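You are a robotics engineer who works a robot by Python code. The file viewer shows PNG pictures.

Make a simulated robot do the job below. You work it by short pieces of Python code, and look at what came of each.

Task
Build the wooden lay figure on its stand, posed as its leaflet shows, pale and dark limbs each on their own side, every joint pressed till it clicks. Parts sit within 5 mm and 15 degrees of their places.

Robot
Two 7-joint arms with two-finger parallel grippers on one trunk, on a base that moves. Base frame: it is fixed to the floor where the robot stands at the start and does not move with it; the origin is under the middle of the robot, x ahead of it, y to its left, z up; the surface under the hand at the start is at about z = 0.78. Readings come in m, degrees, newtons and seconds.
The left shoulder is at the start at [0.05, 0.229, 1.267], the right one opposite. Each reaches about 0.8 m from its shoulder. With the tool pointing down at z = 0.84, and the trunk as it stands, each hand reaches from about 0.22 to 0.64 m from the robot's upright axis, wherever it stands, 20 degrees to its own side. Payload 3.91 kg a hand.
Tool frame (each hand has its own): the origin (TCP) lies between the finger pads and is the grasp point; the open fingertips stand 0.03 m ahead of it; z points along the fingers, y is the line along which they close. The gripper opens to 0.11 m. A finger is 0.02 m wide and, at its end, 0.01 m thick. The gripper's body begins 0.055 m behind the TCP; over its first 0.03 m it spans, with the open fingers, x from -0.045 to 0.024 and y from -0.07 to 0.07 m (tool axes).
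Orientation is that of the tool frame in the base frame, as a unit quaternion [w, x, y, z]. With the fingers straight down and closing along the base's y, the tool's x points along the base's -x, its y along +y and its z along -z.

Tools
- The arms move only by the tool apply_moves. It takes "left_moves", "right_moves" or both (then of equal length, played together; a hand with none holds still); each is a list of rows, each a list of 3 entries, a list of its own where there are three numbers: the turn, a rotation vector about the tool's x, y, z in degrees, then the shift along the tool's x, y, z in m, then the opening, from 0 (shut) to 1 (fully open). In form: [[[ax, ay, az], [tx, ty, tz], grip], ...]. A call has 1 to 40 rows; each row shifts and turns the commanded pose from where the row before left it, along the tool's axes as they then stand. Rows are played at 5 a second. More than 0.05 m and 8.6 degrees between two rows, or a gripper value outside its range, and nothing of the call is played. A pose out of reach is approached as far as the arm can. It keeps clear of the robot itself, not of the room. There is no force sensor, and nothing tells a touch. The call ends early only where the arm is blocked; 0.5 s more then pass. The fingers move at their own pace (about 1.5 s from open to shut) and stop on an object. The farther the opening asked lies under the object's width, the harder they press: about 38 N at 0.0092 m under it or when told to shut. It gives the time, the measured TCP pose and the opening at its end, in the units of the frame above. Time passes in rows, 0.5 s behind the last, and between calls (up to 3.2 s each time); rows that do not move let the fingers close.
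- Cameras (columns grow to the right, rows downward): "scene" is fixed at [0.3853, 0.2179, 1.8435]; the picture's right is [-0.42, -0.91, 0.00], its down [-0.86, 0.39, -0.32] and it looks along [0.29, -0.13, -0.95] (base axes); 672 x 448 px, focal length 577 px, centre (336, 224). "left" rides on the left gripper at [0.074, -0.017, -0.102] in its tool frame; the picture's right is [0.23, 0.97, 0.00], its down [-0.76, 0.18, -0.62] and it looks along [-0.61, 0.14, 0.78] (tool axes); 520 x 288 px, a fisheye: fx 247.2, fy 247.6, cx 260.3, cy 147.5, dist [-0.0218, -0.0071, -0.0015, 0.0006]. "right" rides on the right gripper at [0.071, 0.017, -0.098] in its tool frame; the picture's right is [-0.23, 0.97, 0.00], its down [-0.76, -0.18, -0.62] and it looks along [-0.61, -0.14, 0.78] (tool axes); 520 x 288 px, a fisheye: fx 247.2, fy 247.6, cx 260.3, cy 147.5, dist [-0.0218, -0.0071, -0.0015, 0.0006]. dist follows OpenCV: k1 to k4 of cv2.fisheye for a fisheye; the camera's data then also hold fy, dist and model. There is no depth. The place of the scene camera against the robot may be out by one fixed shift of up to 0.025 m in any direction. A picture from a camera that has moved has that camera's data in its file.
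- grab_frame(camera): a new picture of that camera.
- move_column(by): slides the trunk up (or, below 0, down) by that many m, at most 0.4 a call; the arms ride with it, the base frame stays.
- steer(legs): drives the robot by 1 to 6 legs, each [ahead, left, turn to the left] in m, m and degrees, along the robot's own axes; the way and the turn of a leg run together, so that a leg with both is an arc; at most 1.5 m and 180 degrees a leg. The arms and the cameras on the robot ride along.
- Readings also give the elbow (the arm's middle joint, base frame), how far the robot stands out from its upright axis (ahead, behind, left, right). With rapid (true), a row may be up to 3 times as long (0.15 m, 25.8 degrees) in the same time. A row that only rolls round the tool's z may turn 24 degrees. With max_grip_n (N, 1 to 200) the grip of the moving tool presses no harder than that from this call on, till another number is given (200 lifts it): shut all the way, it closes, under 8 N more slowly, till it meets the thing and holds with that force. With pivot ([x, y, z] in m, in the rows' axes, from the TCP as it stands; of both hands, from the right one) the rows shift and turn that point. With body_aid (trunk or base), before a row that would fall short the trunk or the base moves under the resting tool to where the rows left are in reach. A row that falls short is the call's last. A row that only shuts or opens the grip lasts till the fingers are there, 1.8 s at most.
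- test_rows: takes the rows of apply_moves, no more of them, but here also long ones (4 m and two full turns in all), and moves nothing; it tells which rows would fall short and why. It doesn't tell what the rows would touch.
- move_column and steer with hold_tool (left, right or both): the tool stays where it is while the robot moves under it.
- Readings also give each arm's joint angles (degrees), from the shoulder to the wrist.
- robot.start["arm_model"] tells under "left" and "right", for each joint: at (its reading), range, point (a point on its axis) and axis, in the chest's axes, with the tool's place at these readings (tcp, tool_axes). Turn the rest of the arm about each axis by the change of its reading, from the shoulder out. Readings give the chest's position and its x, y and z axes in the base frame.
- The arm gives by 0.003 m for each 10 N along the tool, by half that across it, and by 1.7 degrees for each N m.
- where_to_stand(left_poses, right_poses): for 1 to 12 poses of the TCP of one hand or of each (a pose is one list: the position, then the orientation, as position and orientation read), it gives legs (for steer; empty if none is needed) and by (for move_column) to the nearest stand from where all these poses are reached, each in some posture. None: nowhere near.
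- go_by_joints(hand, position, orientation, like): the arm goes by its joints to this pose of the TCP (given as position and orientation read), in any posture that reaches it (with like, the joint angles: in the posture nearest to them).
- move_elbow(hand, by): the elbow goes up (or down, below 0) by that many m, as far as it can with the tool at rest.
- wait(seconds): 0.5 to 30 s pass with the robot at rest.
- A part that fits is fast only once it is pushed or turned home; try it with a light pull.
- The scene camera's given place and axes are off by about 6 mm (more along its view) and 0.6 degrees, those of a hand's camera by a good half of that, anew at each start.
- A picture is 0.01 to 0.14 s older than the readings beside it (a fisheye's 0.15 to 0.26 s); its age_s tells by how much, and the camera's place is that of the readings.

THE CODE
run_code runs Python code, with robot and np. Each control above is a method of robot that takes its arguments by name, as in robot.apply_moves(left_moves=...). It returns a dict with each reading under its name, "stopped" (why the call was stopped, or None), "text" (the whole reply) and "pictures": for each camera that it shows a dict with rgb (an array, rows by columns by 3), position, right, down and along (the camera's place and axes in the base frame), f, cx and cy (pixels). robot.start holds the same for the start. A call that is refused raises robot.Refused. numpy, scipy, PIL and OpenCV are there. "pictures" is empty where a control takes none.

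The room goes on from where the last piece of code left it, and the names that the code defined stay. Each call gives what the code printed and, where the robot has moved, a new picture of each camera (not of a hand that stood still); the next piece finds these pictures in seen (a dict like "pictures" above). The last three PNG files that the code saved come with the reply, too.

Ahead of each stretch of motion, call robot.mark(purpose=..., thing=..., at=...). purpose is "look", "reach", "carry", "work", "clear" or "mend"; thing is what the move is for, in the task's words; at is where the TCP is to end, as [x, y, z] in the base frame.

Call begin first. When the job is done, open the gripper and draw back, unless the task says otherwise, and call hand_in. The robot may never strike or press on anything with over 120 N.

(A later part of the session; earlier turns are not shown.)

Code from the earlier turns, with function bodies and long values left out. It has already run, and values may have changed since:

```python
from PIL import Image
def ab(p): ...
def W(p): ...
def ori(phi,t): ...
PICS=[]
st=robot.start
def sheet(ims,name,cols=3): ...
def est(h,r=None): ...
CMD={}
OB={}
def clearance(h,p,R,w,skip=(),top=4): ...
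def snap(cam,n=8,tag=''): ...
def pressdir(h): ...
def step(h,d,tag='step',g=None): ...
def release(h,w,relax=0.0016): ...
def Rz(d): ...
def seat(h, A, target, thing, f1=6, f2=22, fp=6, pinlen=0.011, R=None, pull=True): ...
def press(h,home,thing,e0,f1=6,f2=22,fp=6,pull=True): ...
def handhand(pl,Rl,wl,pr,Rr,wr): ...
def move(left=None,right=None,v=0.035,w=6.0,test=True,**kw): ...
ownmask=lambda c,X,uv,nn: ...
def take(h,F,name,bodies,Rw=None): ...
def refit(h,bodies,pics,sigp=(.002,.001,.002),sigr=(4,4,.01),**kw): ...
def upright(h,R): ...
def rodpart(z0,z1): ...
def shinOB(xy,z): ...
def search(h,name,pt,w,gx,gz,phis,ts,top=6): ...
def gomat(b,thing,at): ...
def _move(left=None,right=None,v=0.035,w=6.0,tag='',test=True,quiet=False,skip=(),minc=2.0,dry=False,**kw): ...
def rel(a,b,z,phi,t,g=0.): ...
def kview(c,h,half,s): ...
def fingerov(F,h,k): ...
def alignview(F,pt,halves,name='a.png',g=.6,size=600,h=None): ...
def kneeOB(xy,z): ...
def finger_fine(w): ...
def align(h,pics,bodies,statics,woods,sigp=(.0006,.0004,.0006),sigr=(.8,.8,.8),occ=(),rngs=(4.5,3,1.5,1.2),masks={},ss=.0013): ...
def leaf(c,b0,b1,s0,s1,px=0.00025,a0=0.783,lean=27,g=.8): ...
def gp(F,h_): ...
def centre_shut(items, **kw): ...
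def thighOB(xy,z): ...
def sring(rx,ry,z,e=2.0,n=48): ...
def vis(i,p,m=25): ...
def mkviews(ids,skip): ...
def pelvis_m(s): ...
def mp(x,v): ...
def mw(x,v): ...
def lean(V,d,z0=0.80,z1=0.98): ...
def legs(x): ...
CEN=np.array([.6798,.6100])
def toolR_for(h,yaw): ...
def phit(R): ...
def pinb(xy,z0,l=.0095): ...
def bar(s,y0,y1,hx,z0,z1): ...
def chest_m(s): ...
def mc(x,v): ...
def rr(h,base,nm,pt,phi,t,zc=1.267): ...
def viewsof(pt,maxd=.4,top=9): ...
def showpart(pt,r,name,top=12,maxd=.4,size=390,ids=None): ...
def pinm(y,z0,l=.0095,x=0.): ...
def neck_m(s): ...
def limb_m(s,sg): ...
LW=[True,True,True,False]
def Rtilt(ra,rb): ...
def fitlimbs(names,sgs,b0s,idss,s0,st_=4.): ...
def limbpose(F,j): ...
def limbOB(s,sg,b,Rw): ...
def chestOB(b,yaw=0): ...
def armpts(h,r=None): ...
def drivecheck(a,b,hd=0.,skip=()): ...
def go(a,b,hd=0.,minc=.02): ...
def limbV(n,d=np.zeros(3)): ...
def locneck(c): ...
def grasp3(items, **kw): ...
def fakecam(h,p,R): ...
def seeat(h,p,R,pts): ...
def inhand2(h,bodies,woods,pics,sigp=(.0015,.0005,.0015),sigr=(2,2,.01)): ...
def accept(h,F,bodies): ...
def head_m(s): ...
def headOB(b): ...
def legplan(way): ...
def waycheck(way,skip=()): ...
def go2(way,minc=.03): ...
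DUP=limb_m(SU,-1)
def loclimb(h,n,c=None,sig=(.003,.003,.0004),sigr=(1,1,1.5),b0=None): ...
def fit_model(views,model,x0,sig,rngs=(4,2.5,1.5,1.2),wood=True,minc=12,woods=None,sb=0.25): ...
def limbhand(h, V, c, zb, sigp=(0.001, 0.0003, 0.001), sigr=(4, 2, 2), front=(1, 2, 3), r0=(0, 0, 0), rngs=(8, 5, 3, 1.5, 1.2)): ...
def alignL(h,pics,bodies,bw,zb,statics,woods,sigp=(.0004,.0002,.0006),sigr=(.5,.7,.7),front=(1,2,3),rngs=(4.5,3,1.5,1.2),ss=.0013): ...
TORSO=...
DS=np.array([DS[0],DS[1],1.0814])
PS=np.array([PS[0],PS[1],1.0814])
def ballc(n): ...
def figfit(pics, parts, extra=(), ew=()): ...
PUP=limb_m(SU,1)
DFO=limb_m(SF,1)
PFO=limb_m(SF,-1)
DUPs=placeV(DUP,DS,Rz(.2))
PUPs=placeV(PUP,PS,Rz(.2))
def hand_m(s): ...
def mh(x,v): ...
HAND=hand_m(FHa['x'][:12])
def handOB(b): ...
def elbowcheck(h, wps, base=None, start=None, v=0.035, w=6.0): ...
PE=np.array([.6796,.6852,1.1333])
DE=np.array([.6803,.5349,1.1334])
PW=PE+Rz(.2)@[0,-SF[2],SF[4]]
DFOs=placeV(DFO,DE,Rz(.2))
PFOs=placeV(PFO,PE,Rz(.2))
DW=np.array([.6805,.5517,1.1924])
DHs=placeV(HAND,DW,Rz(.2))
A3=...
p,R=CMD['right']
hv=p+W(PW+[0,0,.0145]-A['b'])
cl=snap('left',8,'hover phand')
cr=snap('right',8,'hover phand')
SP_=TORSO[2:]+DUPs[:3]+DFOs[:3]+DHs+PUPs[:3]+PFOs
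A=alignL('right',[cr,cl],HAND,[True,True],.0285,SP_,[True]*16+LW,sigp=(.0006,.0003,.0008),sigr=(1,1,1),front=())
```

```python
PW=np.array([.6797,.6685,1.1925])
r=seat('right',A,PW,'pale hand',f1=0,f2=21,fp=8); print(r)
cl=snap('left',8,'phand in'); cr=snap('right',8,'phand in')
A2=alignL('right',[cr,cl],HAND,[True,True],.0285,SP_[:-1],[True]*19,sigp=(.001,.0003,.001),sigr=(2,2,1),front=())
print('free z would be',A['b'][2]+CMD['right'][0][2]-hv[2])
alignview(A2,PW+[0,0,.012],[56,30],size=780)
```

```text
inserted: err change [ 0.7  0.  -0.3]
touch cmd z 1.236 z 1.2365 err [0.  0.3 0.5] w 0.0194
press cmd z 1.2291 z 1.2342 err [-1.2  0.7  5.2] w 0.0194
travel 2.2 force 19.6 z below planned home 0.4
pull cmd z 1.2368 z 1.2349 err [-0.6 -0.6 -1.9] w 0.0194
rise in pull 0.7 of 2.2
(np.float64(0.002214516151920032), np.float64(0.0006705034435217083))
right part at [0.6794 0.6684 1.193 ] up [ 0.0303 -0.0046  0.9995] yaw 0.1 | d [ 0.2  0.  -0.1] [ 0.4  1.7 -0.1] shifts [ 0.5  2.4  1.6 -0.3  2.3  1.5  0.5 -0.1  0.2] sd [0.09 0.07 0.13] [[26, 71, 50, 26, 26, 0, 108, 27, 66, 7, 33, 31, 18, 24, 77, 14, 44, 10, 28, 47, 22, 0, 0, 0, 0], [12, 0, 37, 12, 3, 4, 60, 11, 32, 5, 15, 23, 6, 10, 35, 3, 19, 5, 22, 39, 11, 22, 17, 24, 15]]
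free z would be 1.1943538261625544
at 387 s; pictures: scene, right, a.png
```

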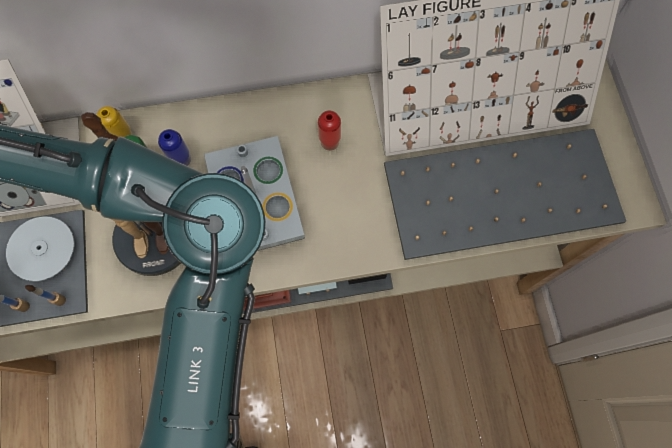

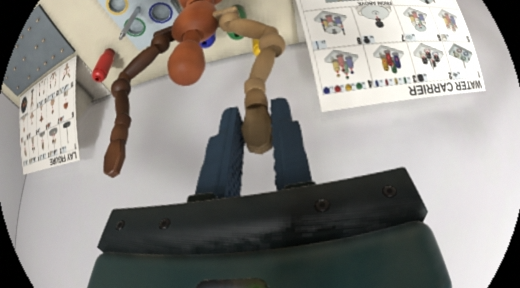

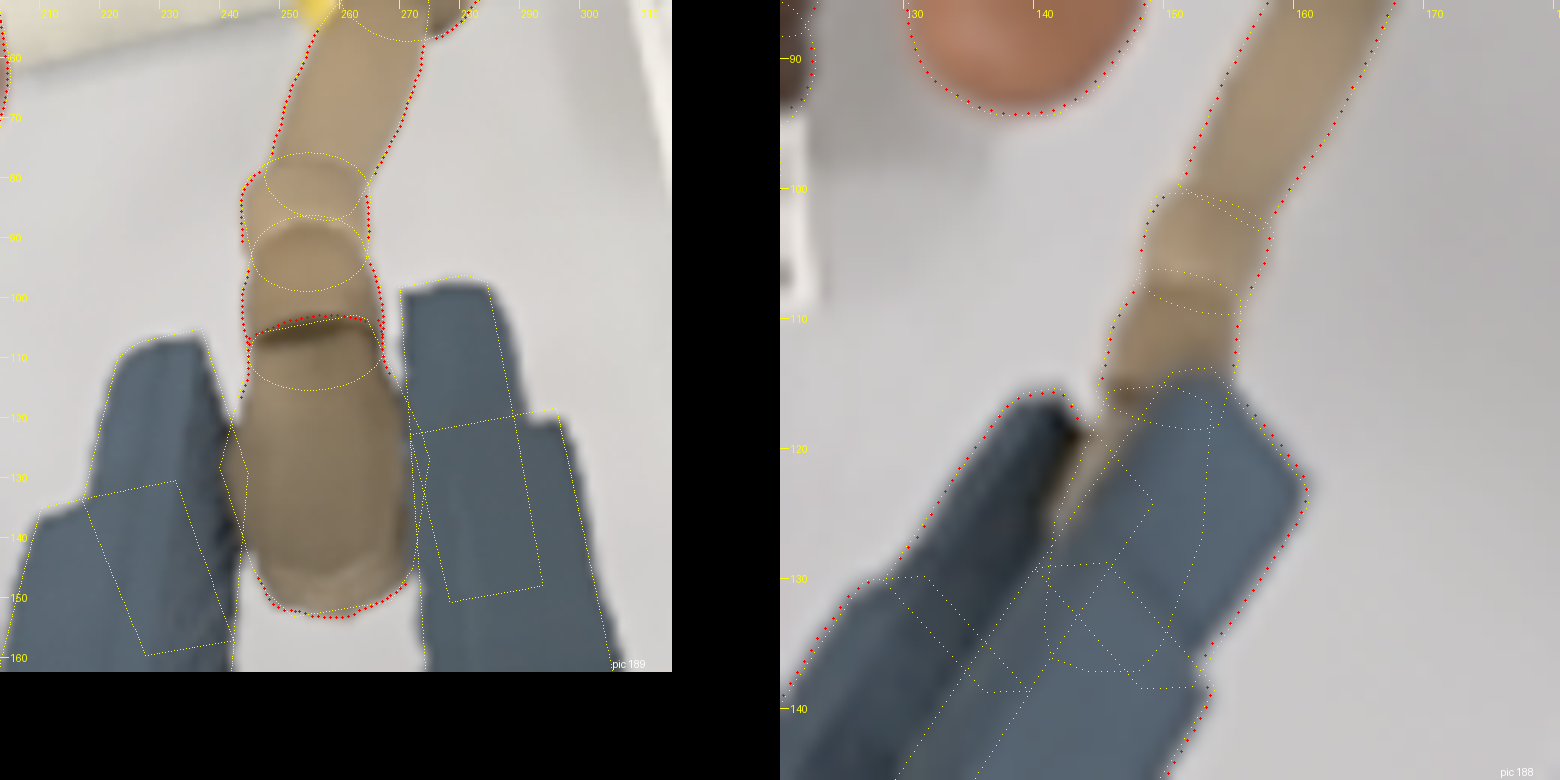

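```python
pd,cz=pressdir('right'); robot.mark(purpose='work',thing='pale hand',at=(CMD['right'][0]-pd*.0015).tolist())
step('right',-pd*.0015,'pull more')
cl=snap('left',8,'phand in'); cr=snap('right',8,'phand in')
A2=alignL('right',[cr,cl],HAND,[True,True],.0285,SP_[:-1],[True]*19,sigp=(.001,.0003,.001),sigr=(2,2,1),front=())
print('free z would be',A['b'][2]+CMD['right'][0][2]-hv[2])
```

```text
pull more cmd z 1.2383 z 1.2354 err [ 0.4 -1.  -2.9] w 0.0194
right part at [0.6796 0.6682 1.1931] up [ 0.0314 -0.0045  0.9995] yaw 0.1 | d [ 0.2  0.  -0.2] [ 0.4  1.7 -0. ] shifts [-0.3  2.9  1.2  0.1  2.6  1.8  0.6 -0.1  0.1] sd [0.09 0.07 0.13] [[27, 70, 52, 27, 26, 0, 108, 27, 66, 7, 33, 31, 18, 24, 77, 14, 44, 10, 28, 47, 23, 0, 0, 0, 0], [12, 0, 38, 12, 3, 4, 60, 11, 26, 5, 15, 23, 6, 10, 35, 3, 19, 5, 22, 39, 11, 22, 18, 24, 15]]
free z would be 1.1958538261625544
at 388 s; pictures: scene
```

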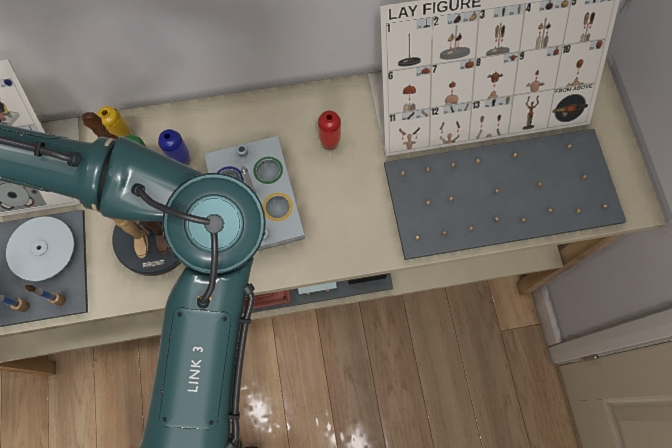

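```python
OB['phand']=handOB(PW); tgt=W([.55,.47,1.22]); robot.mark(purpose='clear',thing='pale hand',at=tgt.tolist())
release('right',.034,.0028)
p,R=CMD['right']; pl,Rl_=CMD['left']
move(right=[(p+W([-.016,0,.008]),None,None),(p+W([-.055,-.005,.012]),None,.4),(W([.575,.58,1.245]),ori(4,28),.8),(tgt,ori(8,34),1.)],left=[(pl,None,1.)],tag='clear R',minc=3)
cl=snap('left',8,'final'); cr=snap('right',8,'final')
Fg=figfit([cl,cr],[(DUP[:3],LW[:3],DS,Rz(.2)),(PUP[:3],LW[:3],PS,Rz(.2)),(DFO[:3],LW[:3],DE,Rz(.2)),(PFO[:3],LW[:3],PE,Rz(.2)),(HAND,[True]*2,DW,Rz(.2)),(HAND,[True]*2,PW,Rz(.2))])
alignview(Fg,[*CEN,1.14],[64,86],size=900)
```

```text
released 0.0344 [-0.6  1.   0.9]
hand-hand 131.0
left rows 10 min clearance (188.3, 'finger', 'phand', 9)
right rows 10 min clearance (5.0, 'finger', 'phand', 0)
left at [0.5823 0.896  1.2692] err mm [0.5 0.3 0.4] deg [-0.1 -0.  -0.1] w 0.1097 elbow [0.349 1.218 1.328] q [123.1, 61.5, -89.7, 122.4, 101.2, -72.4, 30.5]
right at [0.5486 0.4714 1.2211] err mm [-1.4  1.4  1.1] deg [-0.2  0.   0.3] w 0.1101 elbow [0.316 0.206 1.271] q [103.5, 72.3, -70.9, 133.9, 87.7, -90.0, 53.3]
part 0 d mm [-0.1  0.4 -0.3] deg [0.7 0.4 0.4] sd [0.3 0.3 0.3] [0.3 1.  1.1]
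part 1 d mm [-0.2 -0.3 -0.5] deg [-0.6 -0.6  0.2] sd [0.3 0.3 0.3] [0.5 1.  1.1]
part 2 d mm [ 0.2 -0.5 -0.1] deg [-0.8  1.2 -0.3] sd [0.3 0.2 0.3] [0.3 0.7 1.4]
part 3 d mm [-0.4  0.6 -0.2] deg [ 0.3 -0.   0.3] sd [0.2 0.3 0.3] [0.7 1.  1.4]
part 4 d mm [ 0.2 -0.   0.7] deg [-0.5  0.4 -0. ] sd [0.4 0.2 0.5] [0.6 1.4 1.5]
part 5 d mm [-0.1  0.3  0.1] deg [-0.1 -0.   0. ] sd [0.4 0.4 0.6] [1.3 1.3 1.5]
shifts [-0.6  0.5  2.1  0.6  2.6  1.6] [[11, 28, 5, 2, 18, 5, 16, 19, 3, 22, 0, 0, 4, 0, 0, 0, 67, 12, 26, 12, 3, 4, 39], [16, 49, 11, 25, 53, 9, 31, 52, 17, 23, 36, 12, 21, 33, 16, 19, 76, 10, 58, 19, 23, 11, 24]]
at 391 s; pictures: scene, right, left, a.png
```

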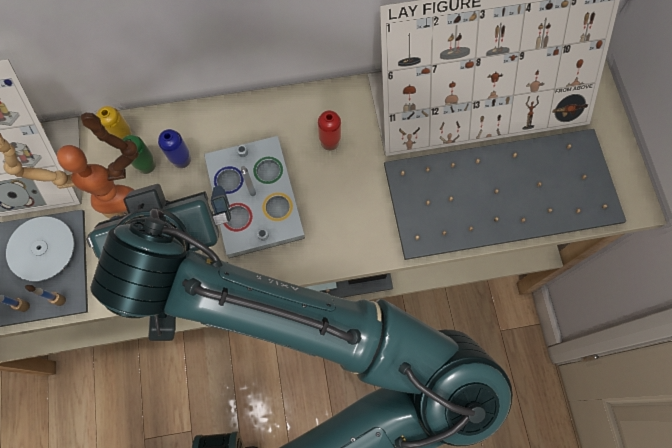

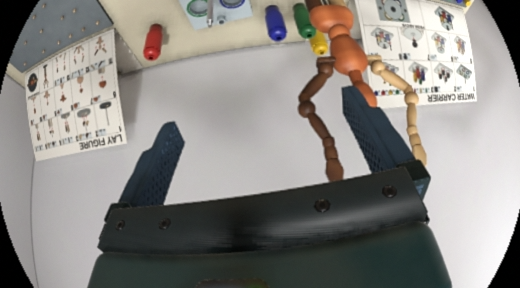

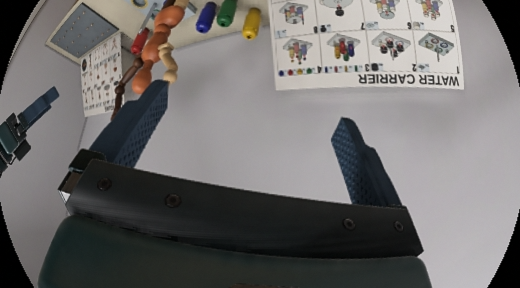

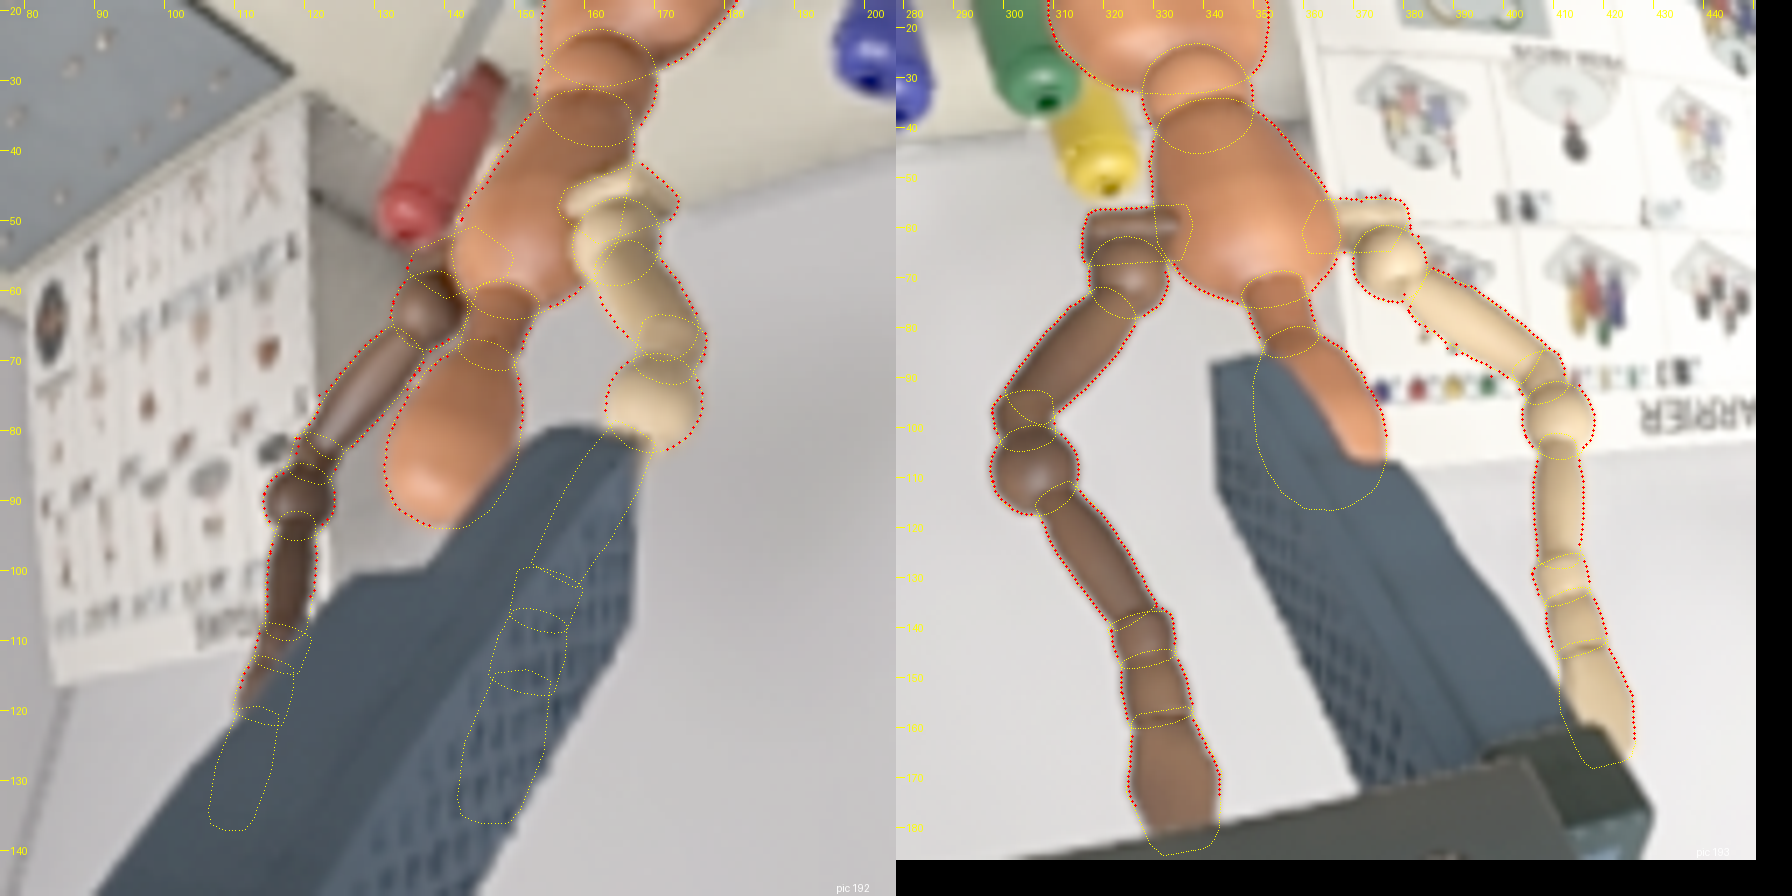

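```python
s0=robot.start['pictures']['scene']['rgb']; s1=robot.grab_frame(camera='scene')['pictures']['scene']['rgb']
sheet([Image.fromarray(x[:340]).resize((1344,680),Image.BICUBIC) for x in (s0,s1)],'a.png',1)
for h in ('left','right'):
    p,R=est(h); print(h,clearance(h,p,R,.11,[],2),st[h+'_grip_width'])
```

```text
left [(188.4, 'finger', 'phand'), (197.2, 'finger', 'pfore')] 0.1097
right [(109.4, 'finger', 'dfore'), (109.5, 'finger', 'dhand')] 0.1101
at 391 s; pictures: a.png
```

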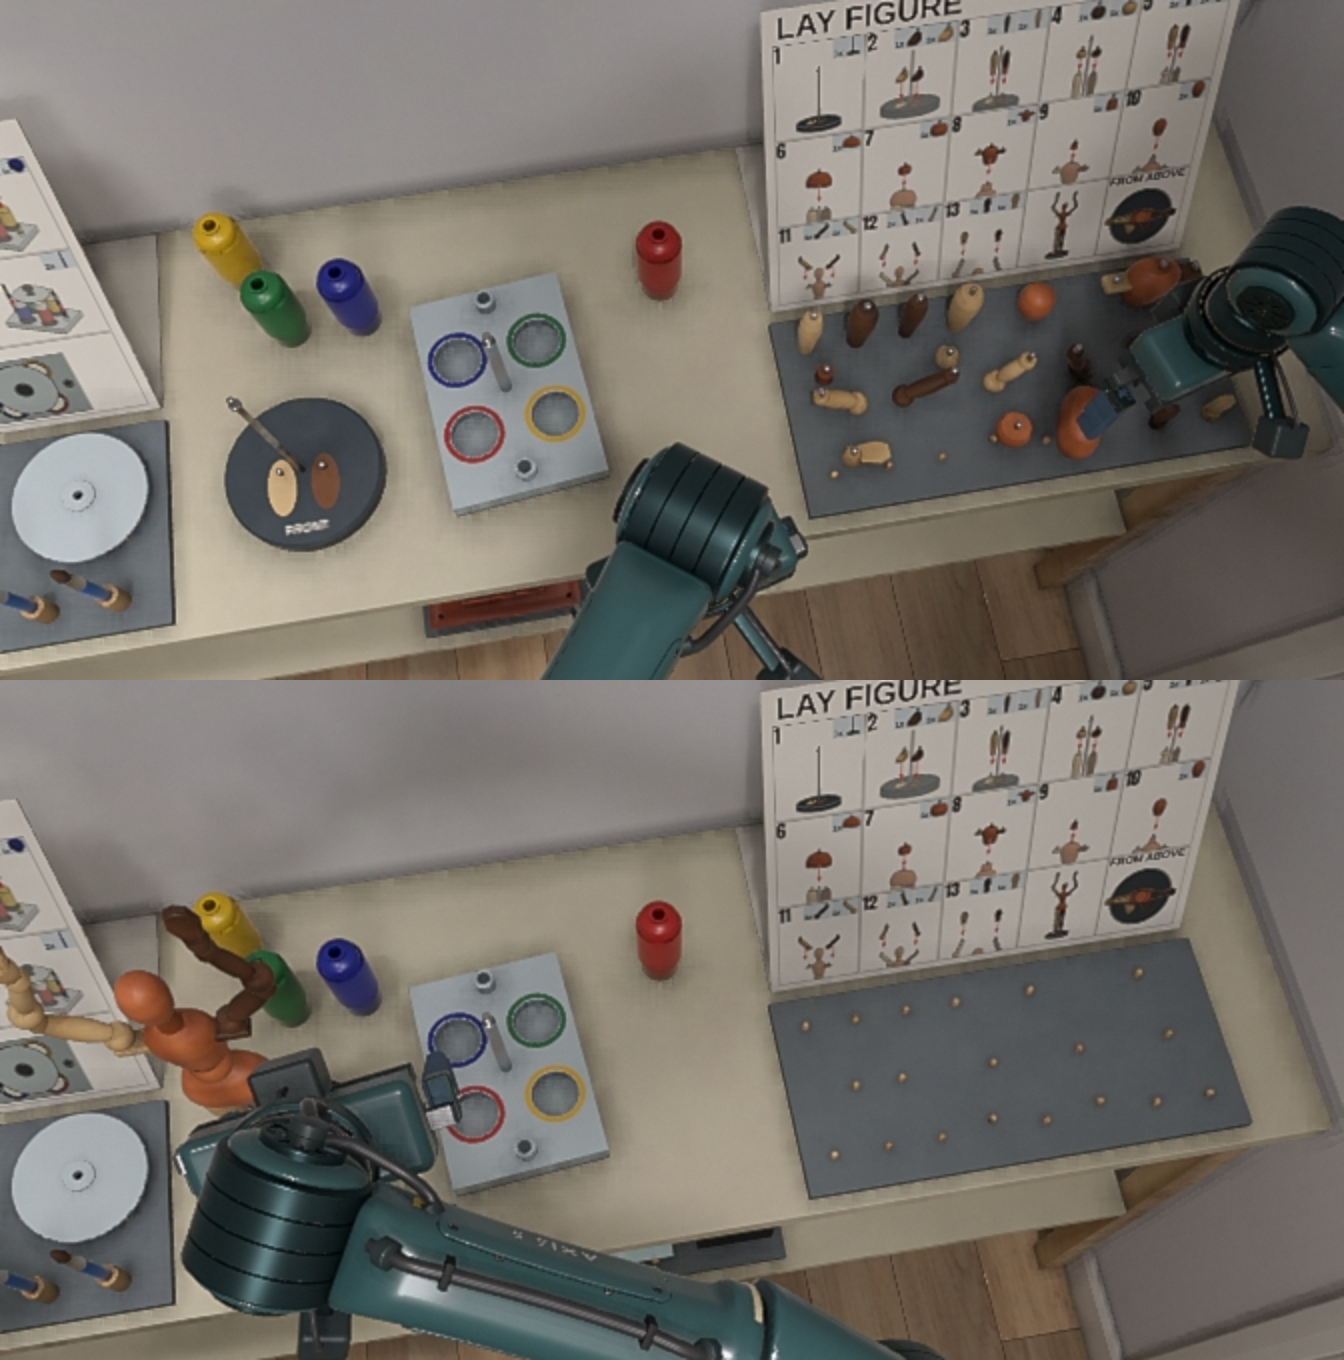

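Request:
hand_in()

```text
Handed in.
```

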